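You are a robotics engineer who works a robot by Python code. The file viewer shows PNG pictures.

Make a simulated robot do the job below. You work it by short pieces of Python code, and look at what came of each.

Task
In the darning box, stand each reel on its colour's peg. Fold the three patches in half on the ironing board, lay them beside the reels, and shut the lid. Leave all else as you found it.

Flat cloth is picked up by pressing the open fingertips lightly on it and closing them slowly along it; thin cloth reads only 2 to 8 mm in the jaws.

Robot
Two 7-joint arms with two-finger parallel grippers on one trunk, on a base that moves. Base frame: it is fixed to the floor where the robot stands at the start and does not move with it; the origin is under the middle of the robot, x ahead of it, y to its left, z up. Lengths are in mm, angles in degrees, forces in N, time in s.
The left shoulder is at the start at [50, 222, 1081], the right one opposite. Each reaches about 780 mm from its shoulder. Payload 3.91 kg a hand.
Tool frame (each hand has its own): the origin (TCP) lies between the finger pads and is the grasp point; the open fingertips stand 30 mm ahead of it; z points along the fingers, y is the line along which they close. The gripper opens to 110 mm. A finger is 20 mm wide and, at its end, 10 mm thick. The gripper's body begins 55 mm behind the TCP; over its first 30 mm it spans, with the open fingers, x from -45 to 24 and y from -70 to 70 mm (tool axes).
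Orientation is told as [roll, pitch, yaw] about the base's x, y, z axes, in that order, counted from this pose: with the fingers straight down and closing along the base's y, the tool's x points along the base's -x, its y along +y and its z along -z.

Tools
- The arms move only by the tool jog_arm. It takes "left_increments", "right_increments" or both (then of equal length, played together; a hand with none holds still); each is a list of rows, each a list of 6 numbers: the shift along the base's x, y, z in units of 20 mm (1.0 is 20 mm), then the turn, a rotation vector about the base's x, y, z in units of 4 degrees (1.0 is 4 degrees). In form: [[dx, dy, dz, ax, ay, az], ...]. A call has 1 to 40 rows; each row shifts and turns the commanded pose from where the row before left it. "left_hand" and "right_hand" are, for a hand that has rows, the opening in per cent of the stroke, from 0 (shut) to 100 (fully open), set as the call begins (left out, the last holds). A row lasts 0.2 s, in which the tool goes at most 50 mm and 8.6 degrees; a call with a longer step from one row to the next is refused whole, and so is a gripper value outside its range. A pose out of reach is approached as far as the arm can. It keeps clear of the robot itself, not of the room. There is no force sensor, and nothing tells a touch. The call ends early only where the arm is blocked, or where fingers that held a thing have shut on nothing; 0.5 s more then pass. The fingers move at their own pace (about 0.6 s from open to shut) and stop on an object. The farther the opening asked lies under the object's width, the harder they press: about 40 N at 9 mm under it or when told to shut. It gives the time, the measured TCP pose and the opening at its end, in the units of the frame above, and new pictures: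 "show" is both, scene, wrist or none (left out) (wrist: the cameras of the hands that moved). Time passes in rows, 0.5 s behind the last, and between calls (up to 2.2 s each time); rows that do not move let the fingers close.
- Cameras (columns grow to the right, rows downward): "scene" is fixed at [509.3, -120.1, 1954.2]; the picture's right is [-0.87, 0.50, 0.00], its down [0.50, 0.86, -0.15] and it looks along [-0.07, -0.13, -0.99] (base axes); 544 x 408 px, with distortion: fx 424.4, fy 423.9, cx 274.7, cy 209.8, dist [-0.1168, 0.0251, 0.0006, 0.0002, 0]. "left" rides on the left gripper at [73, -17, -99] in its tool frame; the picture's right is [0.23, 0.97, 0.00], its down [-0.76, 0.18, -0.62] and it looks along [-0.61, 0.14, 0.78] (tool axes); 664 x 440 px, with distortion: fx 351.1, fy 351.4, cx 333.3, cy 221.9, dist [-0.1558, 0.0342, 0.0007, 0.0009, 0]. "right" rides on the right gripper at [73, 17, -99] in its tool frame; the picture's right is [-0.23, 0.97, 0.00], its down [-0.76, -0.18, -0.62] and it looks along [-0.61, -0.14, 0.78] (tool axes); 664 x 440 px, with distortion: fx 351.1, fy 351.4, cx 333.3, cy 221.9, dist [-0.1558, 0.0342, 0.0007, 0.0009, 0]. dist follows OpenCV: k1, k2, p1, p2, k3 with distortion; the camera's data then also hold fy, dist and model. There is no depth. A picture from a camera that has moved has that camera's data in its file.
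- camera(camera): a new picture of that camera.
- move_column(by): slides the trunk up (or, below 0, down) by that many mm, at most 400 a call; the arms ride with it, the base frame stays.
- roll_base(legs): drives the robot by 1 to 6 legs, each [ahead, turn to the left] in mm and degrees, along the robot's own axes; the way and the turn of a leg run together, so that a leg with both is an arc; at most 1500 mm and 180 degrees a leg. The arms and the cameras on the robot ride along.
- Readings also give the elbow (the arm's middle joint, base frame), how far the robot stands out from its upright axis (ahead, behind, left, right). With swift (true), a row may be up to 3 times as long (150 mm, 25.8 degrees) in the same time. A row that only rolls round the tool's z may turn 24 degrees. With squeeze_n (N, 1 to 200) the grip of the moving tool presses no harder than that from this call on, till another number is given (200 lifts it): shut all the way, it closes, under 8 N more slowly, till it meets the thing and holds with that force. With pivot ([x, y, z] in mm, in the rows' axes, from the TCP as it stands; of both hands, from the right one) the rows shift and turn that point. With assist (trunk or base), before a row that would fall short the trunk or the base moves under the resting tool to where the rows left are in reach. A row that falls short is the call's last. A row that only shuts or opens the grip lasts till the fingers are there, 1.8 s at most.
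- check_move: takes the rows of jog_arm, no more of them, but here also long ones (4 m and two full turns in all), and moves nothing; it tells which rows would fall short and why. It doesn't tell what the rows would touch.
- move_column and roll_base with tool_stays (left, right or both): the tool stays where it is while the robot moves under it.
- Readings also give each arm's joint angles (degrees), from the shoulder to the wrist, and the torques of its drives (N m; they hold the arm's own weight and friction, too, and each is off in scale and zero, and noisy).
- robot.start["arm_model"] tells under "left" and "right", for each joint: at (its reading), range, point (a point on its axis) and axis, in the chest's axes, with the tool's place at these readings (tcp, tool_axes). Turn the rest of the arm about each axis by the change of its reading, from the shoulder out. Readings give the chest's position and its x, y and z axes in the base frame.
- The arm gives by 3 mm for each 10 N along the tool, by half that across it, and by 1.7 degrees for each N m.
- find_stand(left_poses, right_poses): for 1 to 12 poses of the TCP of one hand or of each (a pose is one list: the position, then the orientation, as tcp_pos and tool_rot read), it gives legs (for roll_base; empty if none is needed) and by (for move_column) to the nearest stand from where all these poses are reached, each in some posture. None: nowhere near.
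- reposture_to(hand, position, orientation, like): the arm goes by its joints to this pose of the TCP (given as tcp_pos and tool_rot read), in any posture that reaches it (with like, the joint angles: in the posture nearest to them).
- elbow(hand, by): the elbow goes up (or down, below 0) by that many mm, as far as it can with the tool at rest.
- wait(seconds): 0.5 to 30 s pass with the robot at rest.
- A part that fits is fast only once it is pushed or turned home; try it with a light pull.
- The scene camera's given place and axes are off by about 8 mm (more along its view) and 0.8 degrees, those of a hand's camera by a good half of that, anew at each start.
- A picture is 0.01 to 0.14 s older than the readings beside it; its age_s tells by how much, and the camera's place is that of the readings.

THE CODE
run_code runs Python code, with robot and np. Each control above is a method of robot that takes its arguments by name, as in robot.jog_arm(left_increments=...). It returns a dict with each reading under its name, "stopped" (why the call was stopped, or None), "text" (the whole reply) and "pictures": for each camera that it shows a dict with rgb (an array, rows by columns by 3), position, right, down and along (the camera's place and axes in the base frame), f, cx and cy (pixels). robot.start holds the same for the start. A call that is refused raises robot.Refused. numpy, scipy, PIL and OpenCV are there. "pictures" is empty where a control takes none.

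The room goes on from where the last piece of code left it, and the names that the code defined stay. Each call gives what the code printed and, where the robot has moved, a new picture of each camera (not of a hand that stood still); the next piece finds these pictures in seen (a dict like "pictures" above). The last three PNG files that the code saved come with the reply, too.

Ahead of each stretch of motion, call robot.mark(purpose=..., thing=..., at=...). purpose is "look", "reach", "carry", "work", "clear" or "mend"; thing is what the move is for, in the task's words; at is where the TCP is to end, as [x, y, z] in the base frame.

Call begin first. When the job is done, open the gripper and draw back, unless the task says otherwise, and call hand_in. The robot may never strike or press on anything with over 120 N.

Request:
begin()

```text
The code runs in /workdir/runs/start0.
t: 0.0
left_tcp_pos: [465.7, 182.8, 1071.2]
left_tool_rot: [-0.1, 0.0, 0.1]
left_opening: 109.9
left_joint angles: [124.0, 36.2, -105.9, 86.3, -63.3, 96.8, -132.0]
left_joint torques: [10.74, -3.19, 6.13, -3.13, -0.12, 0.12, -0.23]
left_elbow: [261.0, 383.0, 1218.0]
right_tcp_pos: [300.9, -161.3, 1052.1]
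right_tool_rot: [-0.1, 0.0, 0.0]
right_opening: 109.9
right_joint angles: [121.9, 49.5, -89.2, 125.4, -58.4, 98.0, -101.7]
right_joint torques: [9.46, -0.88, 4.03, -3.38, 0.01, -0.01, 0.01]
right_elbow: [227.0, -435.0, 1192.0]
trunk travel left (down, up): [-323.0, 159.0]
robot x, y, heading: [0.0, 2.3, 0.3]
stands out: [510.0, 290.0, 450.0, 500.0]
chest position: [-0.0, -0.0, 1081.4]
chest axes: [[1.0, 0.0, 0.0], [0.0, 1.0, 0.0], [0.0, 0.0, 1.0]]
at 0 s; pictures: scene, right, left
```

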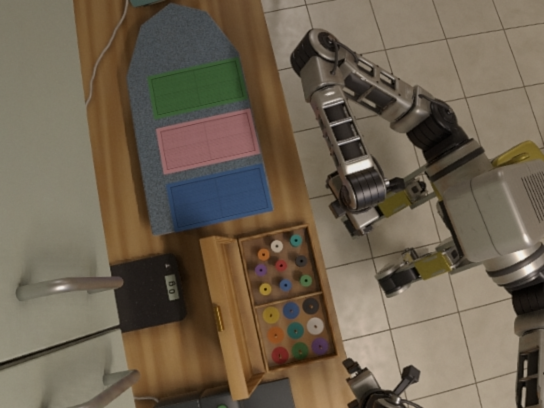

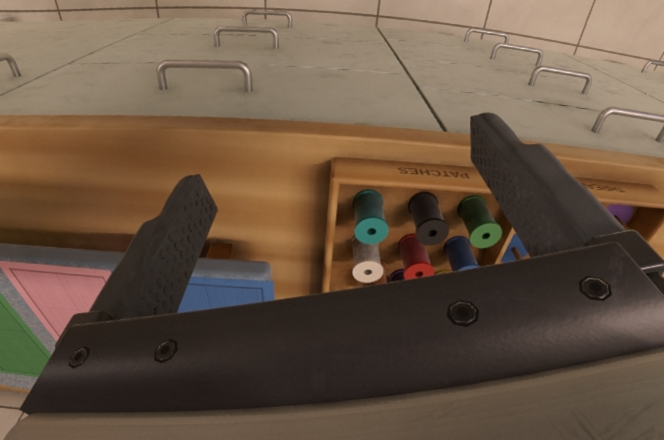

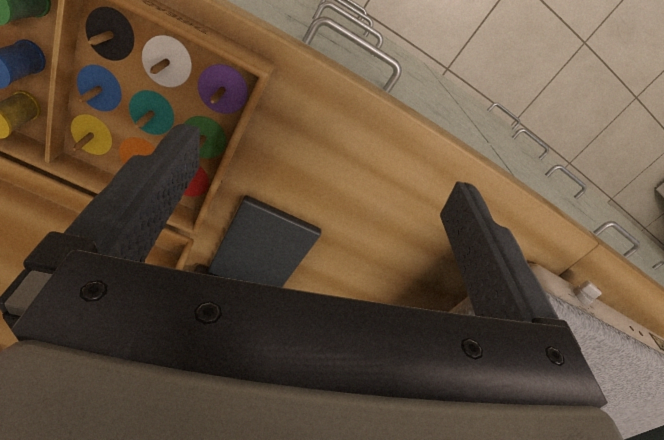

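```python
import numpy as np, cv2, json
from PIL import Image
print(robot.start.keys())
for k,v in robot.start['pictures'].items():
    print(k,{a:b for a,b in v.items() if a!='rgb'})
print(robot.start['arm_model'])
P=robot.start['pictures']
def save(img,name,box=None,s=3):
    if box is not None:
        img=img[box[1]:box[3],box[0]:box[2]]
    im=cv2.resize(img,None,fx=s,fy=s,interpolation=cv2.INTER_CUBIC)
    Image.fromarray(im).save(name)
save(P['scene']['rgb'],'a.png',None,2.5)
save(P['scene']['rgb'],'b.png',(180,210,360,408),6)
save(P['right']['rgb'],'c.png',None,2)
```

```text
dict_keys(['stopped', 'text', 't', 'left_tcp_pos', 'left_tool_rot', 'left_opening', 'left_joint angles', 'left_joint torques', 'left_elbow', 'right_tcp_pos', 'right_tool_rot', 'right_opening', 'right_joint angles', 'right_joint torques', 'right_elbow', 'trunk travel left (down, up)', 'robot x, y, heading', 'stands out', 'chest position', 'chest axes', 'pictures', 'arm_model'])
scene {'position': array([ 509.3, -120.1, 1954.2]), 'right': array([-0.8657,  0.5006,  0.    ]), 'down': array([ 0.4951,  0.8562, -0.1479]), 'along': array([-0.074, -0.128, -0.989]), 'f': 424.4, 'cx': 274.7, 'cy': 209.8, 'fy': 423.9, 'dist': array([-0.1168,  0.0251,  0.0006,  0.0002,  0.    ]), 'model': 'radial', 'age_s': 0.051}
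right {'position': array([ 228.3, -143.7, 1151.1]), 'right': array([ 0.2268,  0.974 , -0.001 ]), 'down': array([ 0.7615, -0.1766,  0.6237]), 'along': array([ 0.6072, -0.1422, -0.7817]), 'f': 351.1, 'cx': 333.3, 'cy': 221.9, 'fy': 351.4, 'dist': array([-0.1558,  0.0342,  0.0007,  0.0009,  0.    ]), 'model': 'radial', 'age_s': 0.045}
left {'position': array([ 393.8,  165.9, 1170.2]), 'right': array([-0.2289,  0.9734, -0.0015]), 'down': array([0.7607, 0.1799, 0.6237]), 'along': array([ 0.6075,  0.1417, -0.7816]), 'f': 351.1, 'cx': 333.3, 'cy': 221.9, 'fy': 351.4, 'dist': array([-0.1558,  0.0342,  0.0007,  0.0009,  0.    ]), 'model': 'radial', 'age_s': 0.029}
{'left': {'at': [124.04, 36.21, -105.86, 86.33, -63.32, 96.84, -131.99], 'range': [[-66.0, 170.0], [-23.0, 147.0], [-147.0, 147.0], [2.0, 144.0], [-164.0, 164.0], [-115.0, 115.0], [-172.0, 172.0]], 'point': [[50.0, 157.8, 0.0], [50.0, 222.2, 0.0], [109.7, 275.0, 40.3], [261.5, 382.5, 136.3], [335.3, 327.4, 156.2], [465.6, 183.1, 179.8], [465.6, 183.0, 124.8]], 'axis': [[0.0, -1.0, 0.0], [-0.5598, 0.0, 0.8286], [-0.6686, -0.5907, -0.4517], [0.4047, 0.2205, -0.8875], [-0.6653, 0.7368, -0.1204], [0.7422, 0.6701, -0.001], [-0.0001, 0.0016, 1.0]], 'slides': [False, False, False, False, False, False, False], 'tcp': [465.6, 182.8, -10.2], 'tool_axes': [[-1.0, -0.0015, -0.0001], [-0.0015, 1.0, -0.0016], [0.0001, -0.0016, -1.0]]}, 'right': {'at': [121.9, 49.48, -89.18, 125.4, -58.35, 98.04, -101.69], 'range': [[-66.0, 170.0], [-23.0, 147.0], [-147.0, 147.0], [2.0, 144.0], [-164.0, 164.0], [-115.0, 115.0], [-172.0, 172.0]], 'point': [[50.0, -157.8, 0.0], [50.0, -222.2, 0.0], [99.2, -290.1, 30.7], [226.9, -435.5, 110.4], [261.7, -351.0, 133.6], [301.0, -161.0, 160.7], [301.0, -161.1, 105.7]], 'axis': [[0.0, -1.0, 0.0], [0.5285, 0.0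, -0.849], [0.5515, -0.7602, 0.3433], [-0.5376, -0.0093, 0.8431], [0.2005, 0.9699, 0.1385], [-0.9793, 0.2024, 0.0001], [-0.0004, -0.0013, -1.0]], 'slides': [False, False, False, False, False, False, False], 'tcp': [300.9, -161.3, -29.3], 'tool_axes': [[-1.0, -0.0002, 0.0004], [-0.0002, 1.0, -0.0013], [-0.0004, -0.0013, -1.0]]}}
at 0 s; pictures: a.png, b.png, c.png
```

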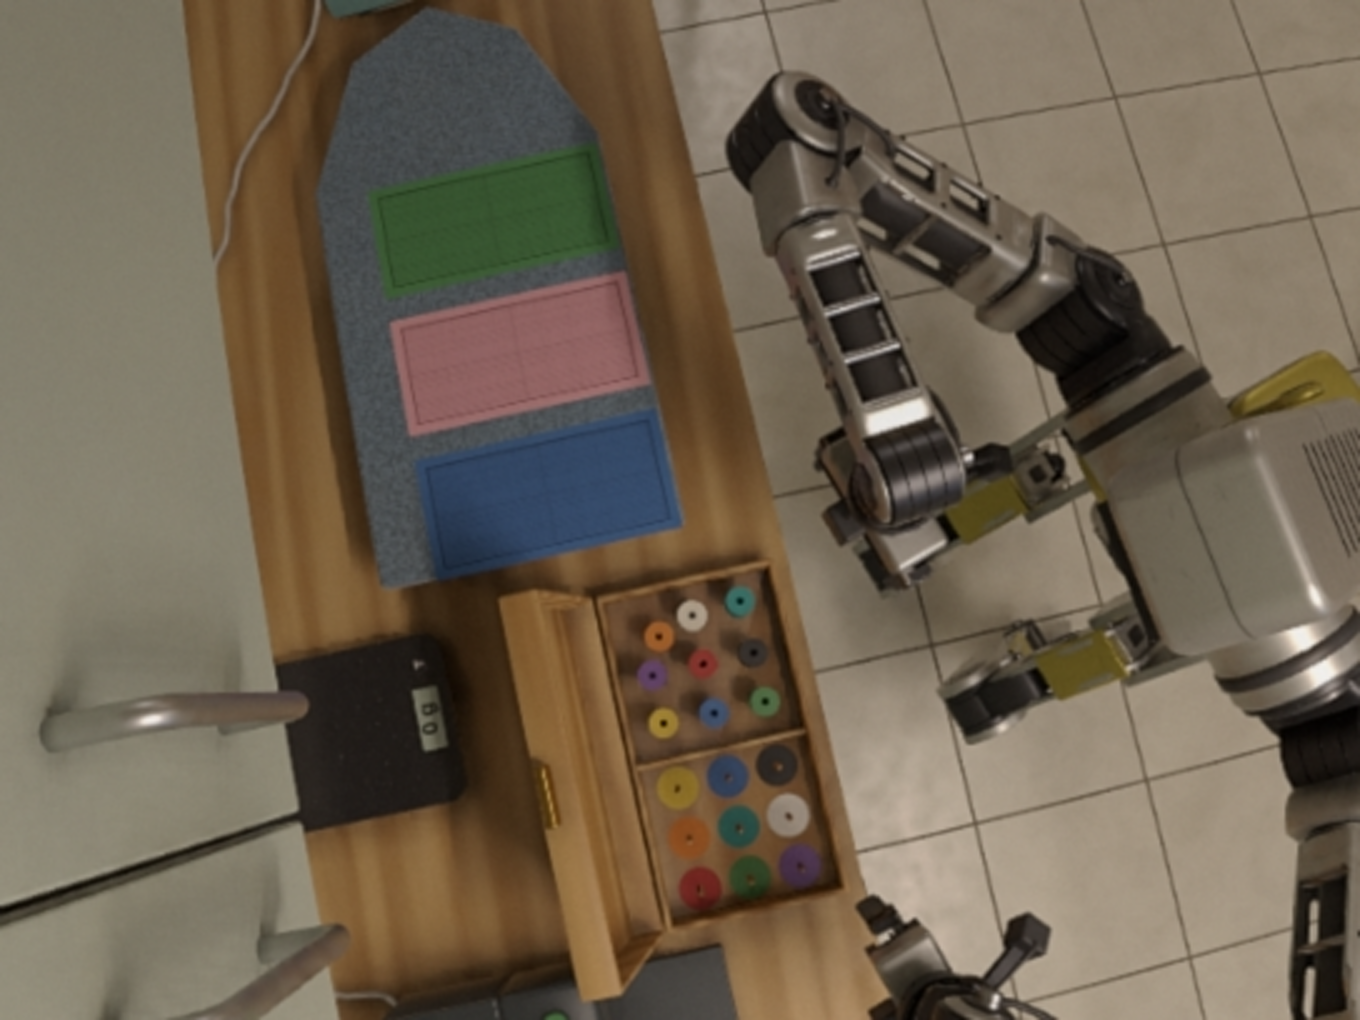

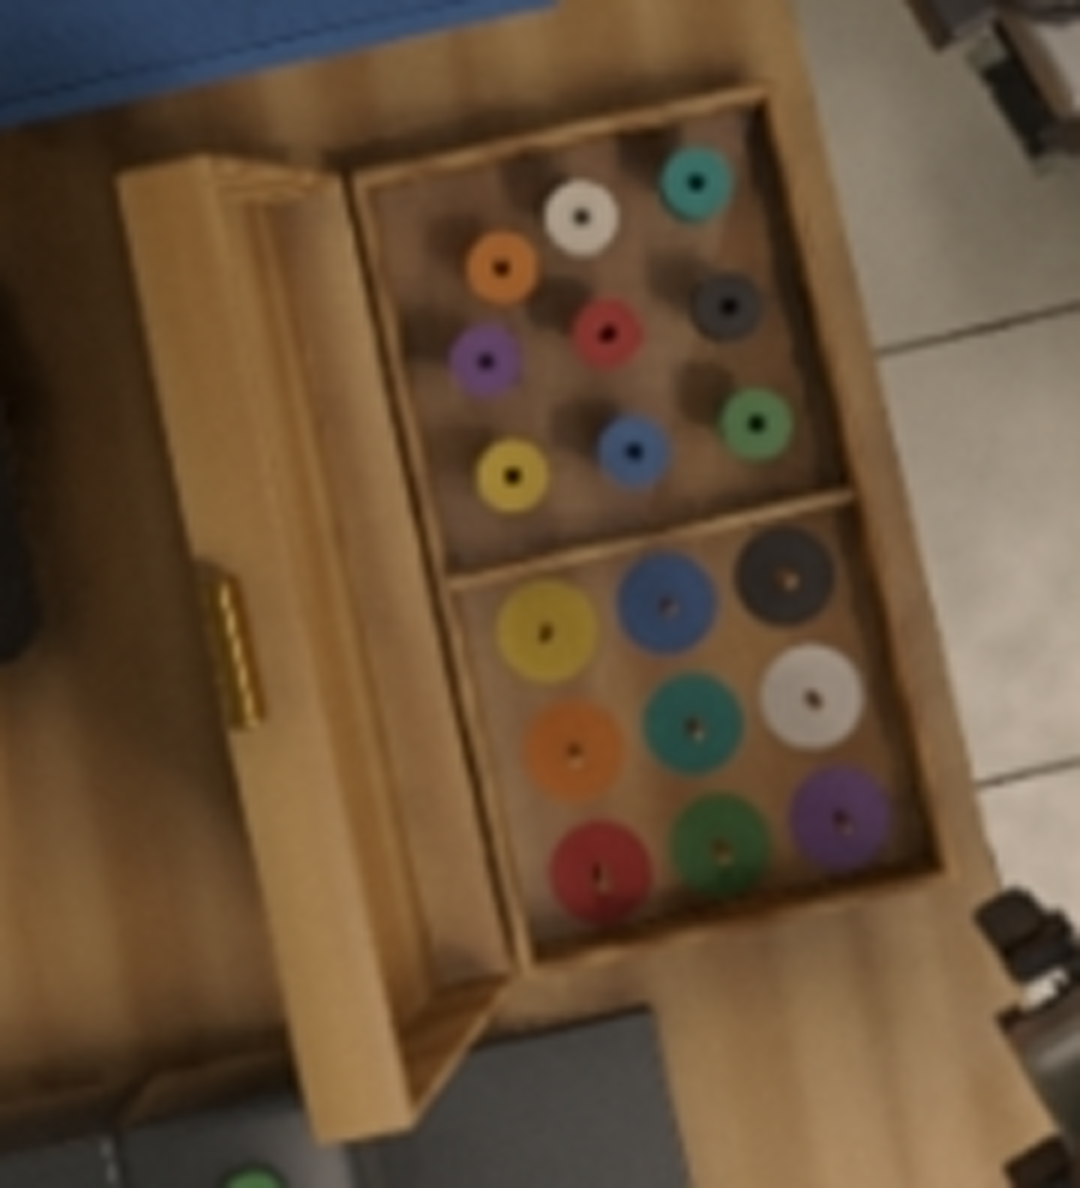

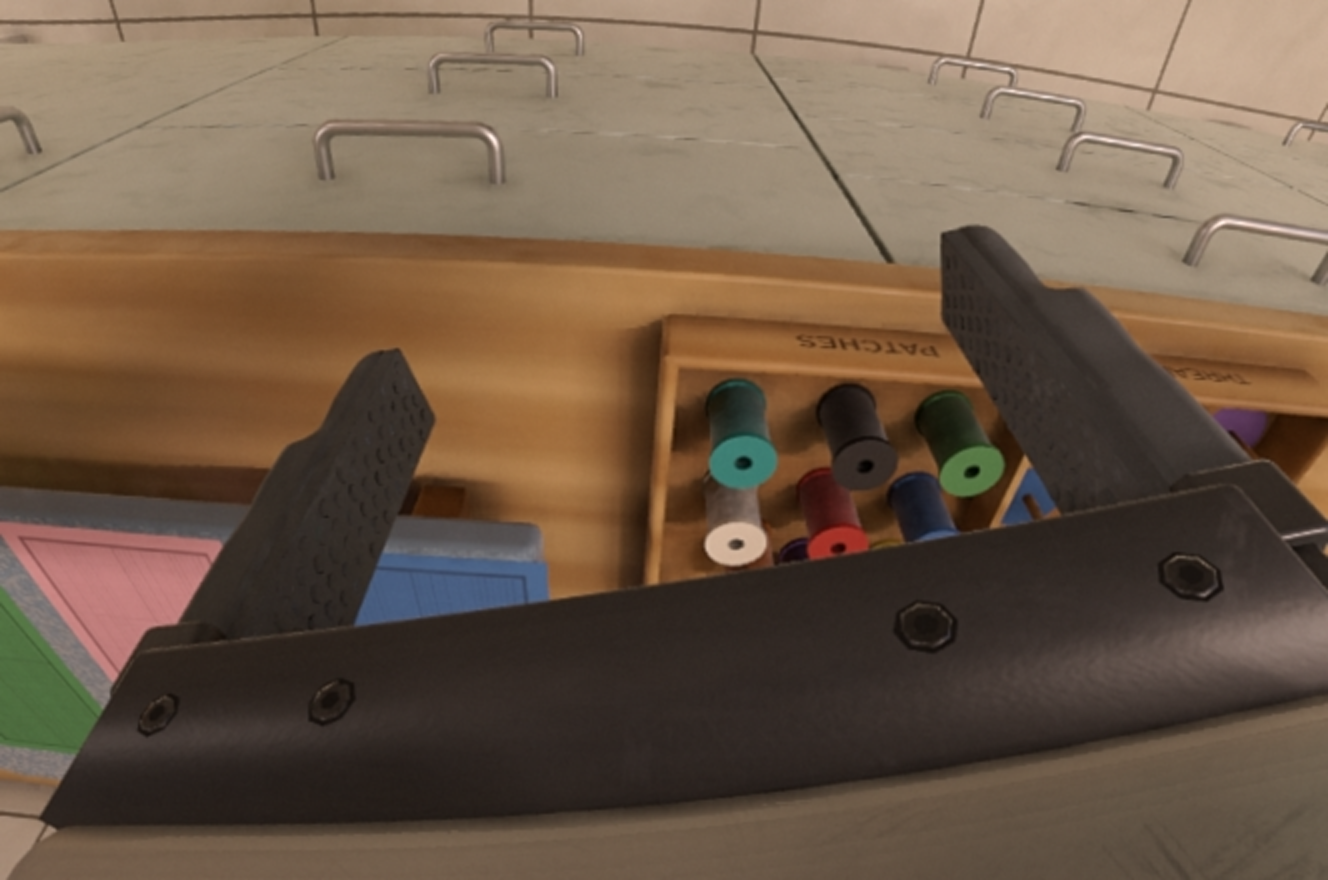

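```python
def K(c): return np.array([[c['f'],0,c['cx']],[0,c.get('fy',c['f']),c['cy']],[0,0,1.]])
def Rm(c):
    R=np.array([c['right'],c['down'],c['along']],float)
    u,s,vt=np.linalg.svd(R); return u@vt
def ray(c,uv):
    p=cv2.undistortPointsIter(np.array([[uv]],float),K(c),np.array(c['dist'],float),None,None,(cv2.TERM_CRITERIA_COUNT|cv2.TERM_CRITERIA_EPS,100,1e-9))[0,0]
    d=Rm(c).T@np.array([p[0],p[1],1.]); return np.array(c['position'],float),d/np.linalg.norm(d)
def onz(c,uv,z):
    o,d=ray(c,uv); return o+d*(z-o[2])/d[2]
def proj(c,X):
    X=np.atleast_2d(np.array(X,float)); Y=(X-np.array(c['position']))@Rm(c).T
    uv,_=cv2.projectPoints(Y,np.zeros(3),np.zeros(3),K(c),np.array(c['dist'],float)); return uv[:,0,:].squeeze()
def tri(obs):
    A=np.zeros((3,3));b=np.zeros(3);rs=[]
    for c,uv in obs:
        o,d=ray(c,uv);M=np.eye(3)-np.outer(d,d);A+=M;b+=M@o;rs.append((o,d))
    X=np.linalg.solve(A,b)
    return X,[float(np.linalg.norm(np.cross(X-o,d))) for o,d in rs]
np.set_printoptions(precision=1,suppress=True,linewidth=160)
S0,R0,L0=P['scene'],P['right'],P['left']
def sb(u,v): return (180+(u+0.5)/6-0.5,210+(v+0.5)/6-0.5)
def r2(u,v): return ((u+.5)/2-.5,(v+.5)/2-.5)
reel_s={'teal':sb(696,182),'white':sb(581,216),'orange':sb(501,267),'black':sb(728,305),'red':sb(607,333),'purple':sb(486,360),'green':sb(756,423),'blue':sb(633,451),'yellow':sb(512,475)}
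reel_r={'teal':r2(743,462),'white':r2(736,544),'black':r2(865,466),'green':r2(971,471),'red':r2(838,548)}
for k in reel_r: print(k,tri([(S0,reel_s[k]),(R0,reel_r[k])]))
print('corner',tri([(S0,sb(765,90)),(R0,r2(665,357))]))
save(L0['rgb'],'a.png',(0,0,332,300),4)
save(R0['rgb'],'b.png',(310,140,664,310),4)
save(S0['rgb'],'c.png',(110,0,310,250),5)
```

```text
teal (array([ 425.1, -160.1,  919.7]), [3.9613656551138963, 3.961365655113894])
white (array([ 472.7, -171.4,  921.7]), [4.036093346123224, 4.036093346123186])
black (array([ 438.3, -109.6,  921.7]), [5.060833261307806, 5.060833261307847])
green (array([451.8, -63.1, 922.8]), [5.33736537614665, 5.337365376146698])
red (array([ 486.6, -124.7,  922.4]), [4.665607405154627, 4.665607405154655])
corner (array([ 379. , -181.9,  897.8]), [1.8876793093084625, 1.8876793093084692])
at 0 s; pictures: a.png, b.png, c.png
```

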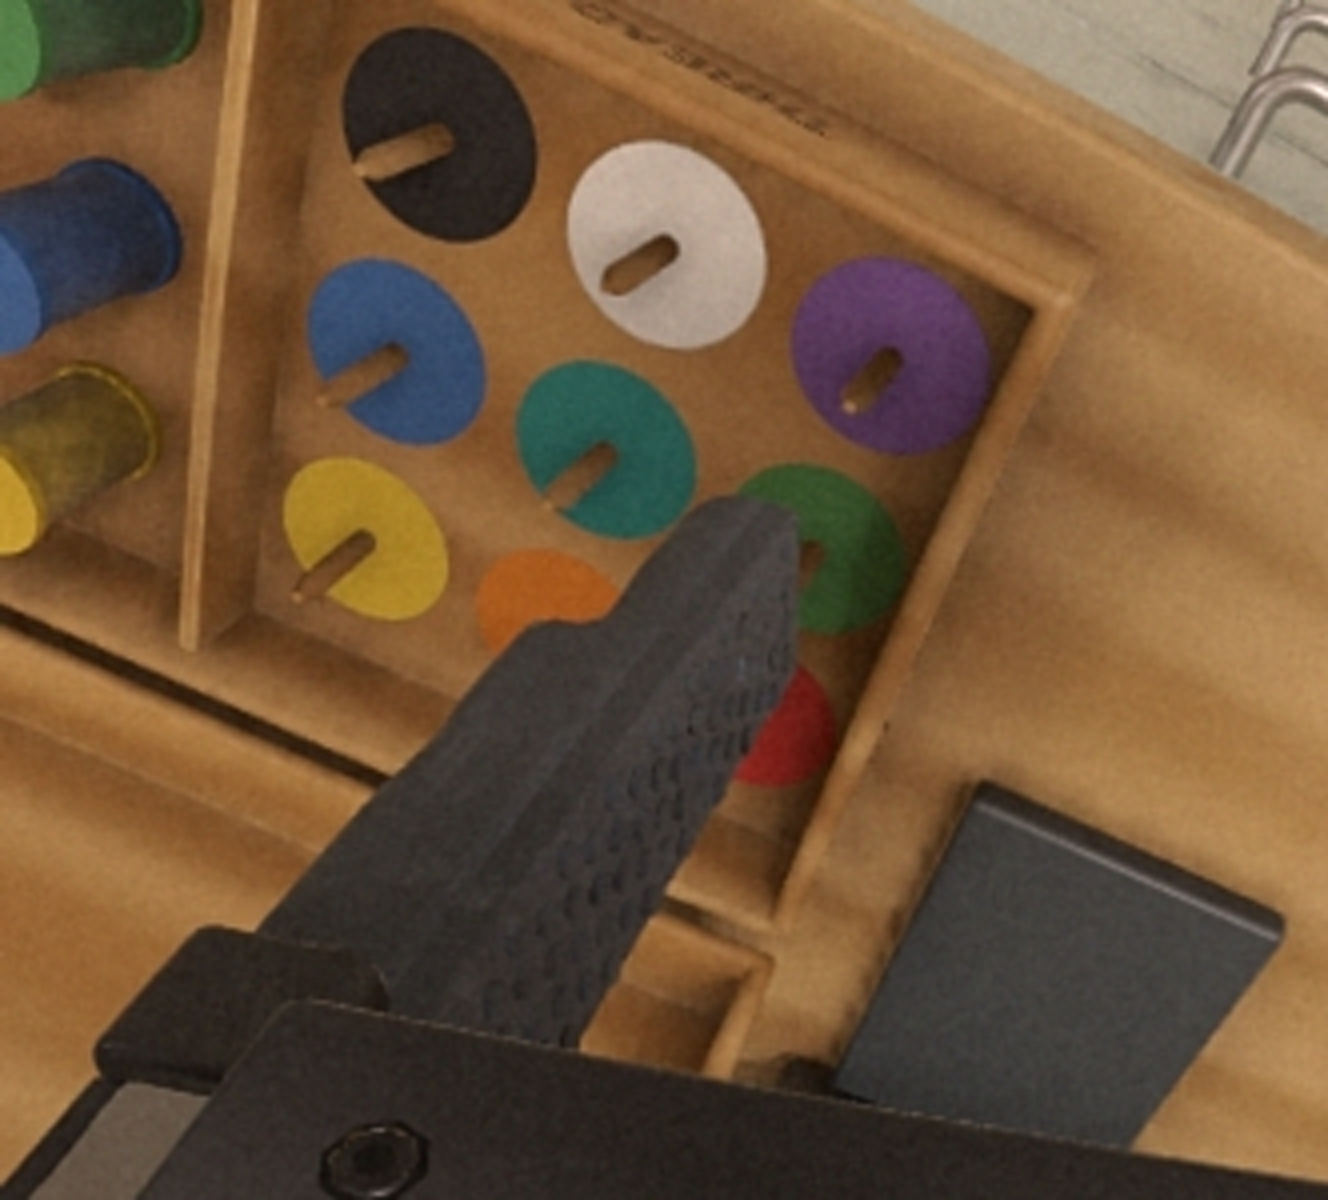

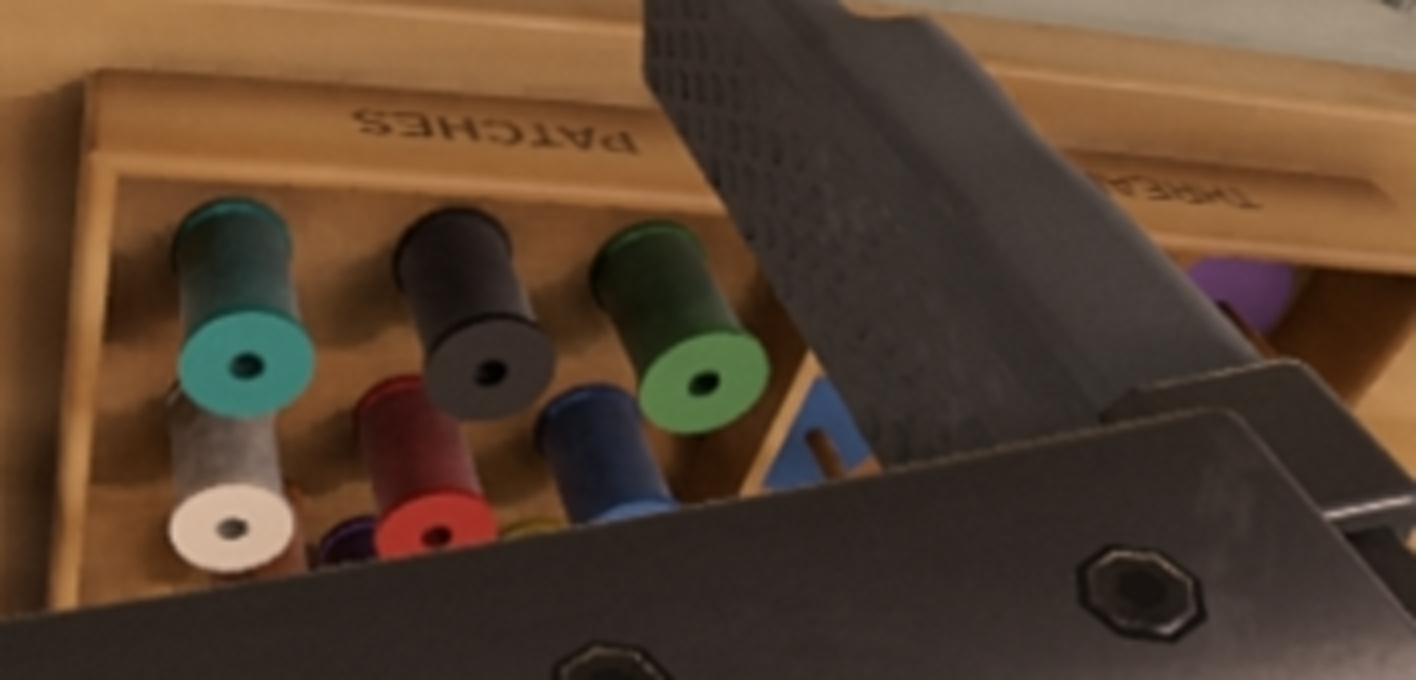

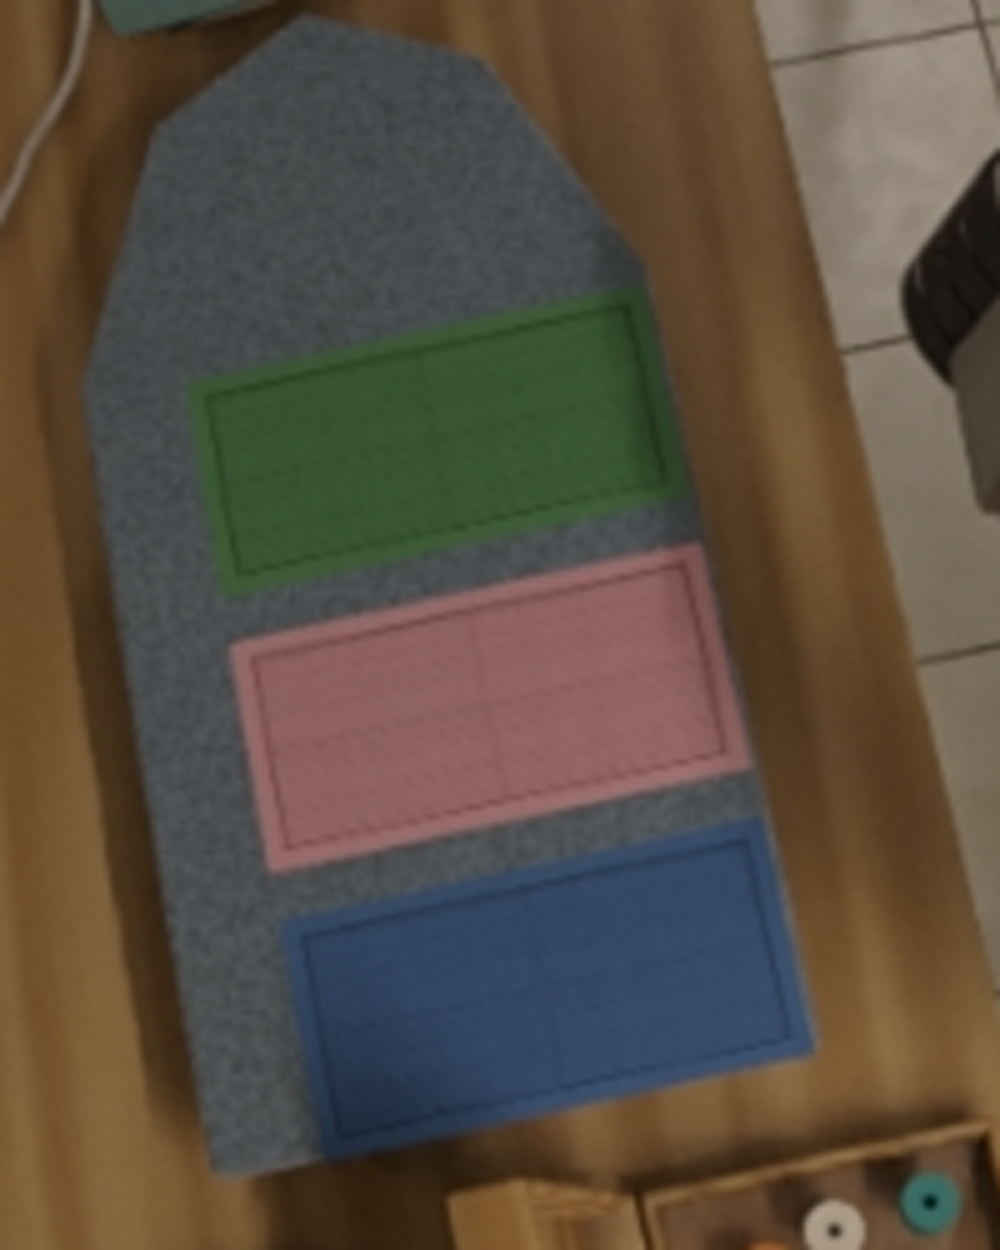

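```python
def l4(u,v): return ((u+.5)/4-.5,(v+.5)/4-.5)
def r4(u,v): return (310+(u+.5)/4-.5,140+(v+.5)/4-.5)
def sc(u,v): return (110+(u+.5)/5-.5,(v+.5)/5-.5)
disc_s={'yellow':sb(546,631),'blue':sb(666,602),'black':sb(785,576),'orange':sb(573,749),'teal':sb(692,723),'white':sb(812,696),'red':sb(600,872),'green':sb(720,844),'purple':sb(840,818)}
disc_l={'black':l4(440,135),'white':l4(667,245),'purple':l4(890,356),'blue':l4(397,352),'teal':l4(606,450),'yellow':l4(366,539)}
for k in disc_l: print(k,tri([(S0,disc_s[k]),(L0,disc_l[k])]))
print('box corners')
print(tri([(S0,sb(948,872)),(L0,l4(1068,305))]))
print(tri([(S0,sb(525,972)),(L0,l4(780,930))]))
print(tri([(S0,sb(447,585)),(L0,l4(190,645))]))
print('board/patch')
print('blue corner',tri([(S0,sc(817,1050)),(R0,r2(547,562))]))
print('pink corner',tri([(S0,sc(750,768)),(R0,r2(222,541))]))
print('pink corner2',tri([(S0,sc(701,542)),(R0,r2(-4,523))]))
for k in reel_s: print(k,onz(S0,reel_s[k],921))
for k in disc_s: print(k,onz(S0,disc_s[k],872))
pc={'green':[(643,283),(688,495),(224,598),(186,383)],'pink':[(701,542),(750,768),(271,875),(230,643)],'blue':[(763,818),(817,1050),(326,1160),(281,921)]}
for k,v in pc.items():
    for z in (930,950):
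        q=np.array([onz(S0,sc(*p),z) for p in v]); print(k,z,q[:,:2].round().tolist(),np.linalg.norm(q-np.roll(q,-1,0),axis=1))
```

```text
black (array([473. ,  -4.8, 874.3]), [0.41236248860702335, 0.41236248860691976])
white (array([488.5,  43.9, 873.1]), [0.6034307484355435, 0.6034307484355673])
purple (array([503.8,  93. , 873.2]), [0.6303831740139515, 0.6303831740139405])
blue (array([521.8, -20.2, 874.2]), [0.9344370914993793, 0.9344370914995935])
teal (array([537.4,  28.4, 873.4]), [0.900790257971414, 0.900790257971336])
yellow (array([570.9, -34.9, 874.7]), [0.9015634511668446, 0.9015634511668178])
box corners
(array([477.9, 131.1, 893.8]), [1.9585051887103602, 1.9585051887102782])
(array([644.9,  77.6, 903.6]), [2.2107258178118485, 2.2107258178118316])
(array([595.2, -73. , 897.3]), [0.7417994902375227, 0.7417994902375725])
board/patch
blue corner (array([ 438.3, -249.8,  946.8]), [3.2885966232151933, 3.2885966232151636])
pink corner (array([ 395.8, -390.7,  946.7]), [0.2888609956533235, 0.28886099565331796])
pink corner2 (array([ 358.8, -504.7,  949.6]), [0.23360021589379884, 0.23360021589377056])
teal [ 425.1 -164.   921. ]
white [ 472.5 -175.5  921. ]
orange [ 510.8 -173.8  921. ]
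black [ 439.1 -114.6  921. ]
red [ 487.1 -129.3  921. ]
purple [ 534.7 -144.3  921. ]
green [453.4 -68.1 921. ]
blue [501.7 -83.3 921. ]
yellow [548.5 -99.3 921. ]
yellow [570.3 -35.2 872. ]
blue [521.  -20.4 872. ]
black [472.5  -4.7 872. ]
orange [584.9  12.5 872. ]
teal [536.7  28.1 872. ]
white [487.9  43.7 872. ]
red [600.5  61.7 872. ]
green [551.7  76.8 872. ]
purple [503.3  92.8 872. ]
green 930 [[311.0, -654.0], [349.0, -538.0], [582.0, -610.0], [545.0, -728.0]] [122.5 243.6 123.1 245.6]
green 950 [[315.0, -644.0], [352.0, -530.0], [580.0, -601.0], [545.0, -716.0]] [120.1 238.8 120.7 240.8]
pink 930 [[356.0, -512.0], [394.0, -395.0], [628.0, -468.0], [590.0, -587.0]] [122.6 244.9 124.7 245.7]
pink 950 [[359.0, -504.0], [396.0, -390.0], [625.0, -461.0], [588.0, -578.0]] [120.2 240.1 122.3 240.9]
blue 930 [[401.0, -370.0], [436.0, -255.0], [670.0, -328.0], [634.0, -445.0]] [119.8 245.5 122.2 245. ]
blue 950 [[403.0, -365.0], [437.0, -253.0], [667.0, -324.0], [632.0, -438.0]] [117.5 240.7 119.8 240.2]
at 0 s; pictures: none, as the robot has not moved
```

```python
from scipy.spatial.transform import Rotation as Rot, Slerp
from scipy.optimize import least_squares
TH=-17.3
eu=np.array([np.cos(np.radians(TH)),np.sin(np.radians(TH)),0]);ev=np.array([-eu[1],eu[0],0]);ez=np.array([0,0,1.])
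def B(u,v,z): return u*eu+v*ev+z*ez
def U(X): X=np.array(X,float); return np.stack([X@eu,X@ev,X@ez],-1)
Rt0=np.diag([-1.,1,-1])
def RR(rpy): return Rot.from_euler('xyz',rpy,degrees=True)
def toolR(rpy): return RR(rpy).as_matrix()@Rt0
for n,p in dict(nr=sb(765,90),nl=sb(948,872),fl=sb(525,972),fr=sb(355,178),dn=sb(855,493),df=sb(447,585)).items(): print(n,U(onz(S0,p,898)))
for n,p in dict(rimR=sb(205,158),topR=sb(120,180),rimL=sb(412,1128),topL=sb(320,1140),tabR=sb(222,575),tabL=sb(250,728)).items():
    print(n,[U(onz(S0,p,z)).round().tolist() for z in (1040,1060,1080)])
print('hinge',U(onz(S0,sb(340,175),900)),U(onz(S0,sb(512,978),900)))
cmd={'left':[np.array(robot.start['left_tcp_pos']),RR(robot.start['left_tool_rot'])],'right':[np.array(robot.start['right_tcp_pos']),RR(robot.start['right_tool_rot'])]}
def rows_from(poses,start):
    p,r=start;out=[]
    for q,s in poses:
        out.append(list((q-p)/20)+list(np.degrees((s*r.inv()).as_rotvec())/4));p,r=q,s
    return [[float(x) for x in a] for a in out]
def chk(hand,wps):
    rows=rows_from([(np.array(p,float),RR(o)) for p,o in wps],cmd[hand])
    return robot.check_move(**{hand+'_increments':rows})['text']
print(chk('left',[(B(453,70,1000),[0,0,TH]),(B(453,70,932),[0,0,TH]),(B(555,238,932),[0,0,TH]),(B(453,-30,932),[0,0,TH]),(B(553,-14,932),[0,0,TH+30]),(B(453,238,932),[0,0,TH])]))
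print(chk('right',[((330,-587,1080),[0,0,TH]),((340,-590,978),[0,0,TH]),((560,-655,978),[0,0,TH])]))
save(S0['rgb'],'a.png',(310,150,430,260),8)
save(S0['rgb'],'b.png',(330,340,450,408),8)
```

```text
nr [416.3 -62.8 898. ]
nl [416.8 264.6 898. ]
fl [592.5 264.9 898. ]
fr [591.  -64.5 898. ]
dn [418.5 107.4 898. ]
df [589.5 106.7 898. ]
rimR [[633.0, -70.0, 1040.0], [631.0, -67.0, 1060.0], [628.0, -65.0, 1080.0]]
topR [[665.0, -69.0, 1040.0], [662.0, -66.0, 1060.0], [659.0, -64.0, 1080.0]]
rimL [[633.0, 278.0, 1040.0], [631.0, 273.0, 1060.0], [628.0, 268.0, 1080.0]]
topL [[665.0, 275.0, 1040.0], [662.0, 270.0, 1060.0], [659.0, 265.0, 1080.0]]
tabR [[658.0, 77.0, 1040.0], [655.0, 76.0, 1060.0], [652.0, 75.0, 1080.0]]
tabL [[659.0, 131.0, 1040.0], [656.0, 129.0, 1060.0], [653.0, 127.0, 1080.0]]
hinge [596.7 -66.9 900. ] [598.  265.7 900. ]
left hand would fall short: row 5, 6 (row 5: joint 2 at its end (1 is at the shoulder); short by 71.0 mm and 21.0 degrees; another posture of the arm reaches the last pose; with assist the robot looks for a place from which the rows are in reach)
right hand would fall short: row 1, 2, 3 (row 1: joint 1, 6 at its end (1 is at the shoulder); short by 155.0 mm and 6.0 degrees; no clear posture reaches the last pose from here; it does with the base 200.0 mm ahead and 0.0 to the left; with assist the robot looks for a place from which the rows are in reach)
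at 0 s; pictures: scene, a.png, b.png
```

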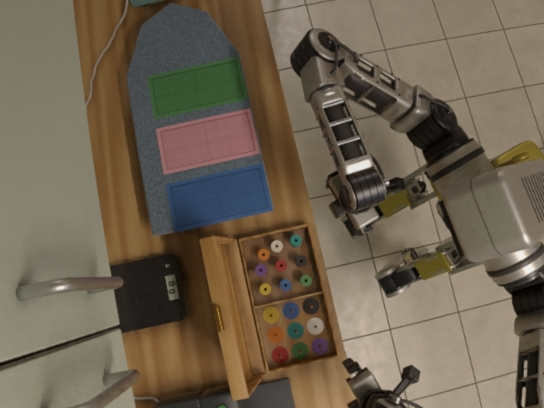

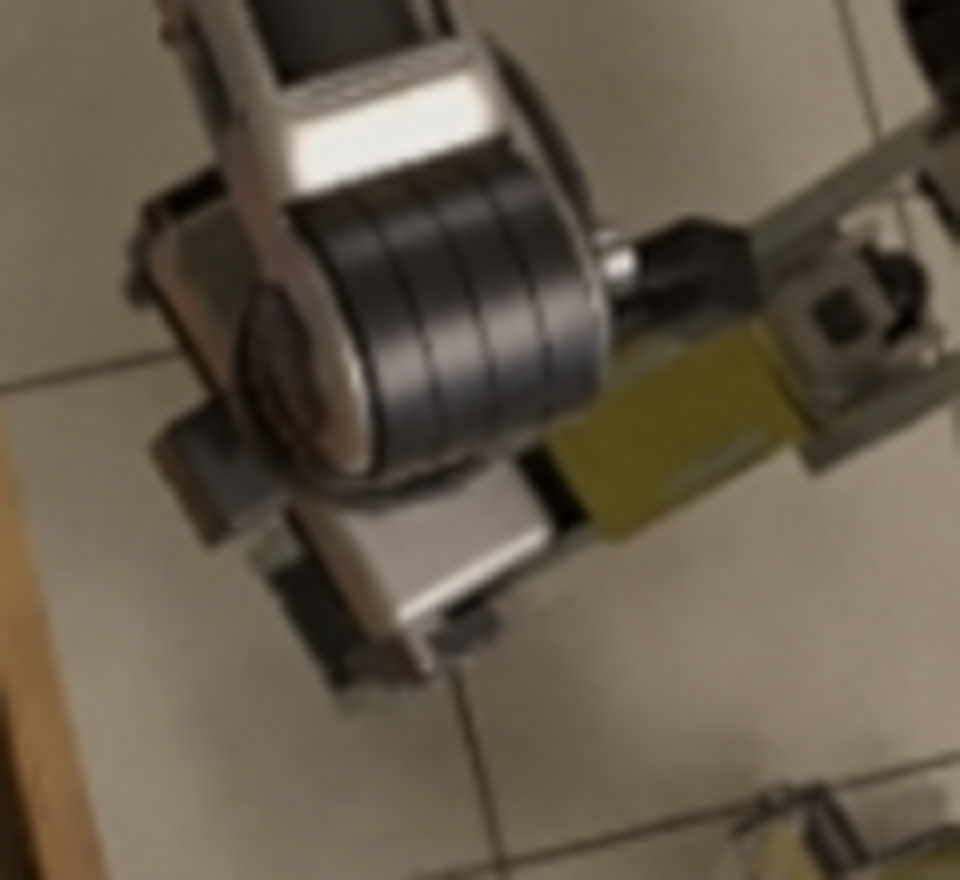

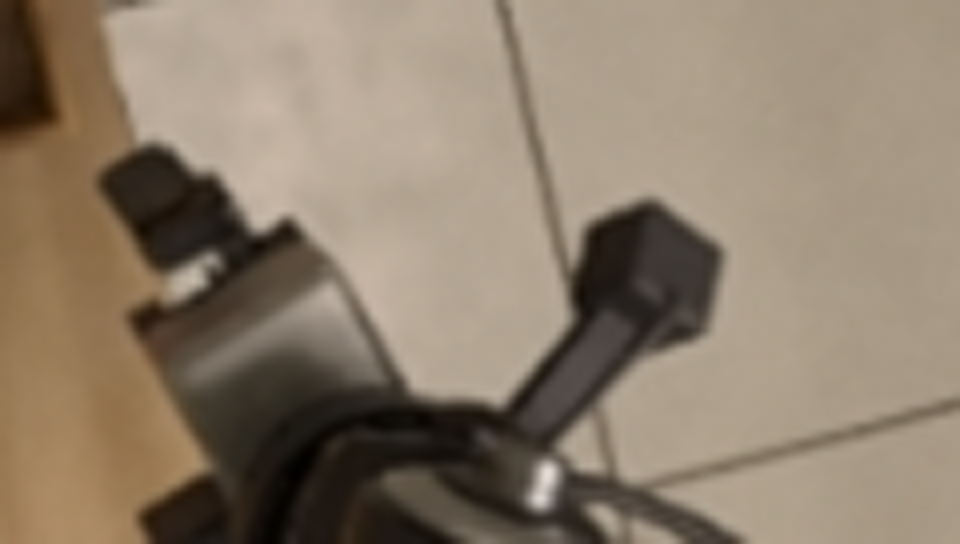

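```python
AM=robot.start['arm_model']
def fk(hand,q,full=False):
    m=AM[hand];T=np.eye(4);pts=[]
    for i in range(7):
        a=np.array(m['axis'][i]);a=a/np.linalg.norm(a);p=np.array(m['point'][i])
        pts.append((T[:3,:3]@p+T[:3,3],T[:3,:3]@a))
        R=Rot.from_rotvec(a*np.radians(q[i]-m['at'][i])).as_matrix();M=np.eye(4);M[:3,:3]=R;M[:3,3]=p-R@p;T=T@M
    pos=T[:3,:3]@np.array(m['tcp'])+T[:3,3];R=T[:3,:3]@np.array(m['tool_axes']).T
    return (pos,R,pts) if full else (pos,R)
def ik(hand,pos,rpy,q0,chest=(0,0,1081.4),head=0,wm=0.02):
    rg=np.array(AM[hand]['range']);mid=rg.mean(1);hw=(rg[:,1]-rg[:,0])/2
    Rh=Rot.from_euler('z',head,degrees=True).as_matrix()
    tp=Rh.T@(np.array(pos,float)-np.array(chest));tR=Rh.T@toolR(rpy)
    def f(q):
        p,R=fk(hand,q)
        return np.r_[p-tp,200*Rot.from_matrix(R@tR.T).as_rotvec(),wm*100*((q-mid)/hw)**4]
    s=least_squares(f,np.clip(q0,rg[:,0]+.1,rg[:,1]-.1),bounds=(rg[:,0],rg[:,1]))
    q=s.x;return q,np.linalg.norm(s.fun[:6]),np.minimum(q-rg[:,0],rg[:,1]-q).min()
for hand in ('left','right'):
  for cz in (1081,1160,1235):
    print(hand,cz)
    for p,o in [(B(453,70,1000),TH),(B(555,238,932),TH),(B(453,238,932),TH),(B(453,-30,932),TH),(B(553,-14,932),TH+30),(B(553,70,980),TH)]:
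        q,e,m=ik(hand,p,[0,0,o],np.array(AM[hand]['at']),chest=(0,0,cz));print('  ',U(p),q.round(),round(e,1),round(m))
print('cloth')
for cz in (1081,1160,1235):
    print(cz)
    for p in [(330,-587,1080),(340,-590,978),(560,-655,978),(450,-620,1090),(425,-310,978),(645,-378,978)]:
      for o in (TH,TH-90):
        q,e,m=ik('right',p,[0,0,o],np.array(AM['right']['at']),chest=(0,0,cz));print('  ',p,o,q.round(),round(e,1),round(m))
```

```text
left 1081
   [ 453.   70. 1000.] [ 112.   -2. -100.   68.  -66.   89. -130.] 0.0 21
   [555. 238. 932.] [  96.   -1.  -96.   31.  -82.   92. -165.] 0.1 7
   [453. 238. 932.] [ 103.   23. -101.   80.  -78.   86. -141.] 0.0 29
   [453. -30. 932.] [ 100.  -19.  -95.   55.  -78.   88. -124.] 0.1 4
   [553. -14. 932.] [  95.  -23.  -90.   33.  -86.   86. -112.] 35.8 0
   [553.  70. 980.] [ 100.  -23.  -90.   19.  -83.   95. -155.] 10.8 0
left 1160
   [ 453.   70. 1000.] [ 101.   -1. -100.   72.  -76.   84. -126.] 0.0 22
   [555. 238. 932.] [  87.   -1.  -94.   31.  -88.   85. -165.] 0.1 7
   [453. 238. 932.] [  92.   23. -100.   80.  -87.   81. -140.] 0.0 32
   [453. -30. 932.] [  87.  -19.  -95.   55.  -90.   85. -123.] 0.1 4
   [553. -14. 932.] [  85.  -23.  -90.   33.  -95.   80. -111.] 35.8 0
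   [553.  70. 980.] [  91.  -23.  -90.   19.  -89.   90. -155.] 6.3 0
left 1235
   [ 453.   70. 1000.] [  90.   -1.  -99.   71.  -87.   81. -125.] 0.0 22
   [555. 238. 932.] [  79.   -6.  -92.   19.  -93.   79. -171.] 0.3 1
   [453. 238. 932.] [  82.   22. -100.   76.  -94.   76. -141.] 0.0 31
   [453. -30. 932.] [  76.  -20.  -95.   49. -100.   82. -126.] 0.1 3
   [553. -14. 932.] [  76.  -23.  -90.   31. -102.   74. -112.] 41.5 0
   [553.  70. 980.] [  83.  -23.  -90.   19.  -95.   83. -155.] 8.7 0
right 1081
   [ 453.   70. 1000.] [ 116.   22. -105.   89.  -66.   86. -100.] 0.0 29
   [555. 238. 932.] [  94.  -23.  -88.    9.  -90.   89. -131.] 24.8 0
   [453. 238. 932.] [  99.  -12.  -98.   47.  -77.   89. -105.] 0.0 11
   [453. -30. 932.] [ 107.   42. -104.  107.  -79.   85. -100.] 0.0 30
   [553. -14. 932.] [ 102.   33. -101.   79.  -79.   87. -148.] 0.0 24
   [553.  70. 980.] [ 108.   16. -105.   62.  -70.   90. -119.] 0.0 25
right 1160
   [ 453.   70. 1000.] [ 104.   24. -103.   93.  -77.   82.  -96.] 0.0 33
   [555. 238. 932.] [  86.  -23.  -88.    9.  -94.   82. -131.] 24.7 0
   [453. 238. 932.] [  88.  -12.  -96.   47.  -87.   85. -104.] 0.0 11
   [453. -30. 932.] [  93.   43. -101.  107.  -91.   81.  -99.] 0.0 34
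   [553. -14. 932.] [  91.   33.  -99.   79.  -87.   82. -147.] 0.0 25
   [553.  70. 980.] [  98.   18. -102.   65.  -80.   85. -116.] 0.0 30
right 1235
   [ 453.   70. 1000.] [  92.   24. -102.   92.  -88.   79.  -94.] 0.0 36
   [555. 238. 932.] [  78.  -23.  -86.    8. -101.   74. -131.] 31.6 0
   [453. 238. 932.] [  78.  -14.  -94.   41.  -97.   80. -107.] 0.0 9
   [453. -30. 932.] [  80.   42.  -99.  103. -101.   77.  -99.] 0.0 38
   [553. -14. 932.] [  82.   31.  -98.   75.  -94.   76. -148.] 0.0 24
   [553.  70. 980.] [  87.   17.  -99.   64.  -88.   80. -116.] 0.0 35
cloth
1081
   (330, -587, 1080) -17.3 [ 170.   79. -146.   74.  -86.  115. -172.] 7.9 0
   (330, -587, 1080) -107.3 [ 168.   78. -145.   72.  -86.  115.  -85.] 0.2 0
   (340, -590, 978) -17.3 [ 104.   90.  -87.   80.  -93.  106. -172.] 3.3 0
   (340, -590, 978) -107.3 [ 90.  89. -73.  79. -93. 107. -83.] 0.0 8
   (560, -655, 978) -17.3 [ 105.   55. -106.   36.  -90.   81. -172.] 86.1 0
   (560, -655, 978) -107.3 [ 100.   44.  -89.    8.  -97.   85. -109.] 63.5 6
   (450, -620, 1090) -17.3 [ 128.   64. -111.   50.  -90.  105. -172.] 48.3 0
   (450, -620, 1090) -107.3 [ 118.   46. -101.    8.  -97.  109. -113.] 8.4 6
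   (425, -310, 978) -17.3 [ 116.   63. -106.  103.  -77.   94. -123.] 0.0 21
   (425, -310, 978) -107.3 [ 116.   63. -106.  103.  -77.   94.  -33.] 0.0 21
   (645, -378, 978) -17.3 [  99.   19.  -91.   10.  -90.   93. -172.] 25.0 0
   (645, -378, 978) -107.3 [ 98.  18. -89.   8. -93.  94. -83.] 24.9 6
1160
   (330, -587, 1080) -17.3 [  21.   94.   -4.   81.  -89.  107. -172.] 2.0 0
   (330, -587, 1080) -107.3 [  3. 119. -18.  81. -59.  82. -90.] 0.0 28
   (340, -590, 978) -17.3 [  68.   92.  -67.   82.  -89.   91. -172.] 1.7 0
   (340, -590, 978) -107.3 [ -6. 110. -18.  82. -65.  71. -87.] 0.0 37
   (560, -655, 978) -17.3 [  95.   55. -103.   35.  -90.   75. -172.] 81.4 0
   (560, -655, 978) -107.3 [  90.   44.  -89.    8.  -92.   79. -109.] 59.6 6
   (450, -620, 1090) -17.3 [ 118.   68. -108.   54.  -90.   98. -172.] 36.9 0
   (450, -620, 1090) -107.3 [ 112.   58. -106.   29.  -86.  101. -102.] 0.0 14
   (425, -310, 978) -17.3 [  99.   65. -100.  106.  -87.   87. -122.] 0.0 28
   (425, -310, 978) -107.3 [  99.   65. -100.  106.  -87.   87.  -32.] 0.0 28
   (645, -378, 978) -17.3 [  91.   20.  -90.   10.  -91.   87. -172.] 20.5 0
   (645, -378, 978) -107.3 [ 90.  19. -86.   8. -94.  87. -83.] 20.4 6
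1235
   (330, -587, 1080) -17.3 [  56.   95.  -52.   84.  -88.   94. -172.] 0.4 0
   (330, -587, 1080) -107.3 [  2. 113. -23.  84. -64.  73. -87.] 0.0 34
   (340, -590, 978) -17.3 [  68.   91.  -81.   81.  -88.   77. -172.] 2.3 0
   (340, -590, 978) -107.3 [-17. 100.  -9.  80. -75.  67. -85.] 0.0 47
   (560, -655, 978) -17.3 [  84.   54. -100.   34.  -90.   67. -172.] 82.3 0
   (560, -655, 978) -107.3 [  81.   44.  -84.    8.  -92.   72. -109.] 62.5 6
   (450, -620, 1090) -17.3 [ 105.   71. -103.   57.  -90.   90. -172.] 31.1 0
   (450, -620, 1090) -107.3 [ 101.   63. -100.   39.  -87.   94.  -98.] 0.0 21
   (425, -310, 978) -17.3 [  84.   64.  -95.  104.  -95.   81. -122.] 0.0 34
   (425, -310, 978) -107.3 [ 83.  64. -94. 104. -95.  81. -32.] 0.0 34
   (645, -378, 978) -17.3 [  83.   19.  -89.   10.  -91.   79. -172.] 23.2 0
   (645, -378, 978) -107.3 [ 83.  18. -83.   8. -96.  79. -83.] 23.1 6
at 0 s; pictures: none, as the robot has not moved
```

```python
def sa(u,v): return ((u+.5)/2.5-.5,(v+.5)/2.5-.5)
for n,p in dict(legL=sa(938,692),legL2=sa(968,742),legR=sa(862,555),legR2=sa(885,592)).items(): print(n,[onz(S0,p,z).round().tolist() for z in (50,100,150)])
print('counter edge',[U(onz(S0,p,866)) for p in (sa(652,0),sa(770,480),sa(860,890))])
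for p in (sa(185,0),sa(275,660),sa(338,1015),sa(305,705),sa(50,735),sa(230,725),sa(345,935)):
    print('cab',[U(onz(S0,p,z)).round().tolist() for z in (866,1300,1400,1500,1600)])
# drawer handles from right cam
for p in (r2(322,130),r2(495,135),r2(325,178),r2(500,180),r2(435,62),r2(490,28),r2(755,52),r2(531,20)):
    o,d=ray(R0,p);o=U(o);d=U(d);print('h',[(o+d*(uu-o[0])/d[0]).round().tolist() for uu in (370,390,420)],(o+d*(0-o[2])/d[2]).round())
print(robot.find_stand(left_poses=[list(B(555,238,932))+[0,0,TH],list(B(453,-30,932))+[0,0,TH],list(B(553,-14,932))+[0,0,TH+25]],right_poses=[[560,-655,978,0,0,TH],[645,-378,978,0,0,TH],[340,-590,978,0,0,TH]])['text'])
```

```text
legL [[130.0, 119.0, 50.0], [140.0, 113.0, 100.0], [150.0, 107.0, 150.0]]
legL2 [[130.0, 222.0, 50.0], [140.0, 213.0, 100.0], [150.0, 204.0, 150.0]]
legR [[120.0, -161.0, 50.0], [130.0, -160.0, 100.0], [141.0, -159.0, 150.0]]
legR2 [[119.0, -82.0, 50.0], [129.0, -83.0, 100.0], [140.0, -84.0, 150.0]]
counter edge [array([ 390.5, -731.2,  866. ]), array([ 391.5, -149.6,  866. ]), array([399.1, 277. , 866. ])]
cab [[930.0, -872.0, 866.0], [768.0, -510.0, 1300.0], [730.0, -426.0, 1400.0], [692.0, -343.0, 1500.0], [655.0, -259.0, 1600.0]]
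cab [[935.0, -78.0, 866.0], [770.0, -32.0, 1300.0], [732.0, -22.0, 1400.0], [694.0, -11.0, 1500.0], [656.0, -1.0, 1600.0]]
cab [[939.0, 286.0, 866.0], [772.0, 187.0, 1300.0], [734.0, 164.0, 1400.0], [696.0, 141.0, 1500.0], [658.0, 118.0, 1600.0]]
cab [[912.0, -26.0, 866.0], [756.0, -1.0, 1300.0], [720.0, 5.0, 1400.0], [685.0, 11.0, 1500.0], [649.0, 16.0, 1600.0]]
cab [[1192.0, -52.0, 866.0], [924.0, -17.0, 1300.0], [863.0, -8.0, 1400.0], [801.0, -0.0, 1500.0], [740.0, 8.0, 1600.0]]
cab [[994.0, -22.0, 866.0], [806.0, 1.0, 1300.0], [762.0, 7.0, 1400.0], [719.0, 12.0, 1500.0], [676.0, 18.0, 1600.0]]
cab [[915.0, 210.0, 866.0], [758.0, 141.0, 1300.0], [722.0, 125.0, 1400.0], [686.0, 109.0, 1500.0], [650.0, 93.0, 1600.0]]
h [[370.0, -266.0, 735.0], [390.0, -302.0, 659.0], [420.0, -356.0, 545.0]] [ 563. -614.    0.]
h [[370.0, -161.0, 738.0], [390.0, -178.0, 663.0], [420.0, -203.0, 549.0]] [ 565. -325.    0.]
h [[370.0, -227.0, 823.0], [390.0, -256.0, 763.0], [420.0, -299.0, 673.0]] [ 645. -623.    0.]
h [[370.0, -142.0, 819.0], [390.0, -155.0, 758.0], [420.0, -175.0, 667.0]] [ 639. -320.    0.]
h [[370.0, -263.0, 504.0], [390.0, -298.0, 386.0], [420.0, -351.0, 208.0]] [ 455. -414.    0.]
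h [[370.0, -266.0, 270.0], [390.0, -301.0, 109.0], [420.0, -355.0, -133.0]] [ 403. -326.    0.]
h [[370.0, 32.0, 329.0], [390.0, 51.0, 178.0], [420.0, 79.0, -48.0]] [414.  73.   0.]
h [[370.0, -233.0, 179.0], [390.0, -263.0, 1.0], [420.0, -309.0, -266.0]] [ 390. -264.    0.]
legs: None
by: None
at 0 s; pictures: scene
```

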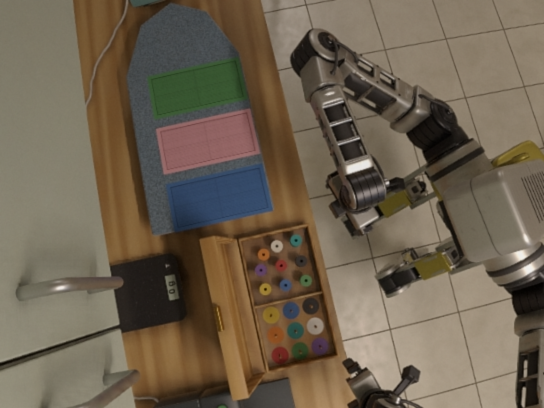

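```python
def evalstand(u,v,cz,hd=0,verbose=False):
    ch=B(u,v,cz);res=[]
    Ls=[((453,-30,932),0,0),((555,238,932),0,0),((453,238,1000),0,0),((553,-14,932),25,0),((655,103,1100),0,0),((410,103,945),0,0)]
    Rs=[((505,-461,978),0,0),((725,-461,978),0,0),((615,-461,1100),0,0),((725,-170,978),0,0),((505,-170,978),0,0),((725,-461,978),-90,0),((505,-170,978),-90,0),((570,22,1050),0,0),((440,22,905),0,0),((440,22,905),-90,0)]
    for hand,ps in (('left',Ls),('right',Rs)):
        for p,y,pt in ps:
            q,e,m=ik(hand,B(*p),[0,pt,TH+y],np.array(AM[hand]['at']),chest=ch,head=TH+hd)
            res.append(m if e<1 else -e)
            if verbose: print(hand,p,y,q.round(),round(e,1),round(m))
    return np.round(res).astype(int)
for u in (130,170):
  for v in (-60,-120,-180):
    for cz in (1160,1230):
        print(u,v,cz,evalstand(u,v,cz))
```

```text
130 -60 1160 [ 26  32  14  36  22   4  19 -16   9  26  28  26  28  20  22  22]
130 -60 1230 [ 30  35  15  38  27   8  19 -17  10  26  29  27  29  20  22  22]
130 -120 1160 [19 24 19 35 21  3 25  2 17 22 34 27 34  7 11 11]
130 -120 1230 [23 24 19 38 26  6 30  1 20 21 35 33 35  8 11 11]
130 -180 1160 [ 14  13  15  34  19   4  25  11  19  -4  36  28  36 -21   0   0]
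130 -180 1230 [ 18  13  17  38  24   8  26  10  25  -6  36  33  36 -19  -2  -1]
170 -60 1160 [ 19  28   6  37  23 -13  20   1  13  30  19  28  19  22  21  21]
170 -60 1230 [22 32  6 38 28  0 21  0 14 34 21 34 20 22 21 21]
170 -120 1160 [ 11  27  11  31  21 -20  20  11  16  29  25  28  25  10  10  10]
170 -120 1230 [15 27 12 34 27 -5 21 11 22 31 27 34 27 10 11 11]
170 -180 1160 [  6  15  15  27  19 -13  16  20  19  20  34  29  34 -11  -2  -2]
170 -180 1230 [10 16 17 31 25  0 17 19 24 20 35 34 35 -9  0  0]
at 0 s; pictures: none, as the robot has not moved
```

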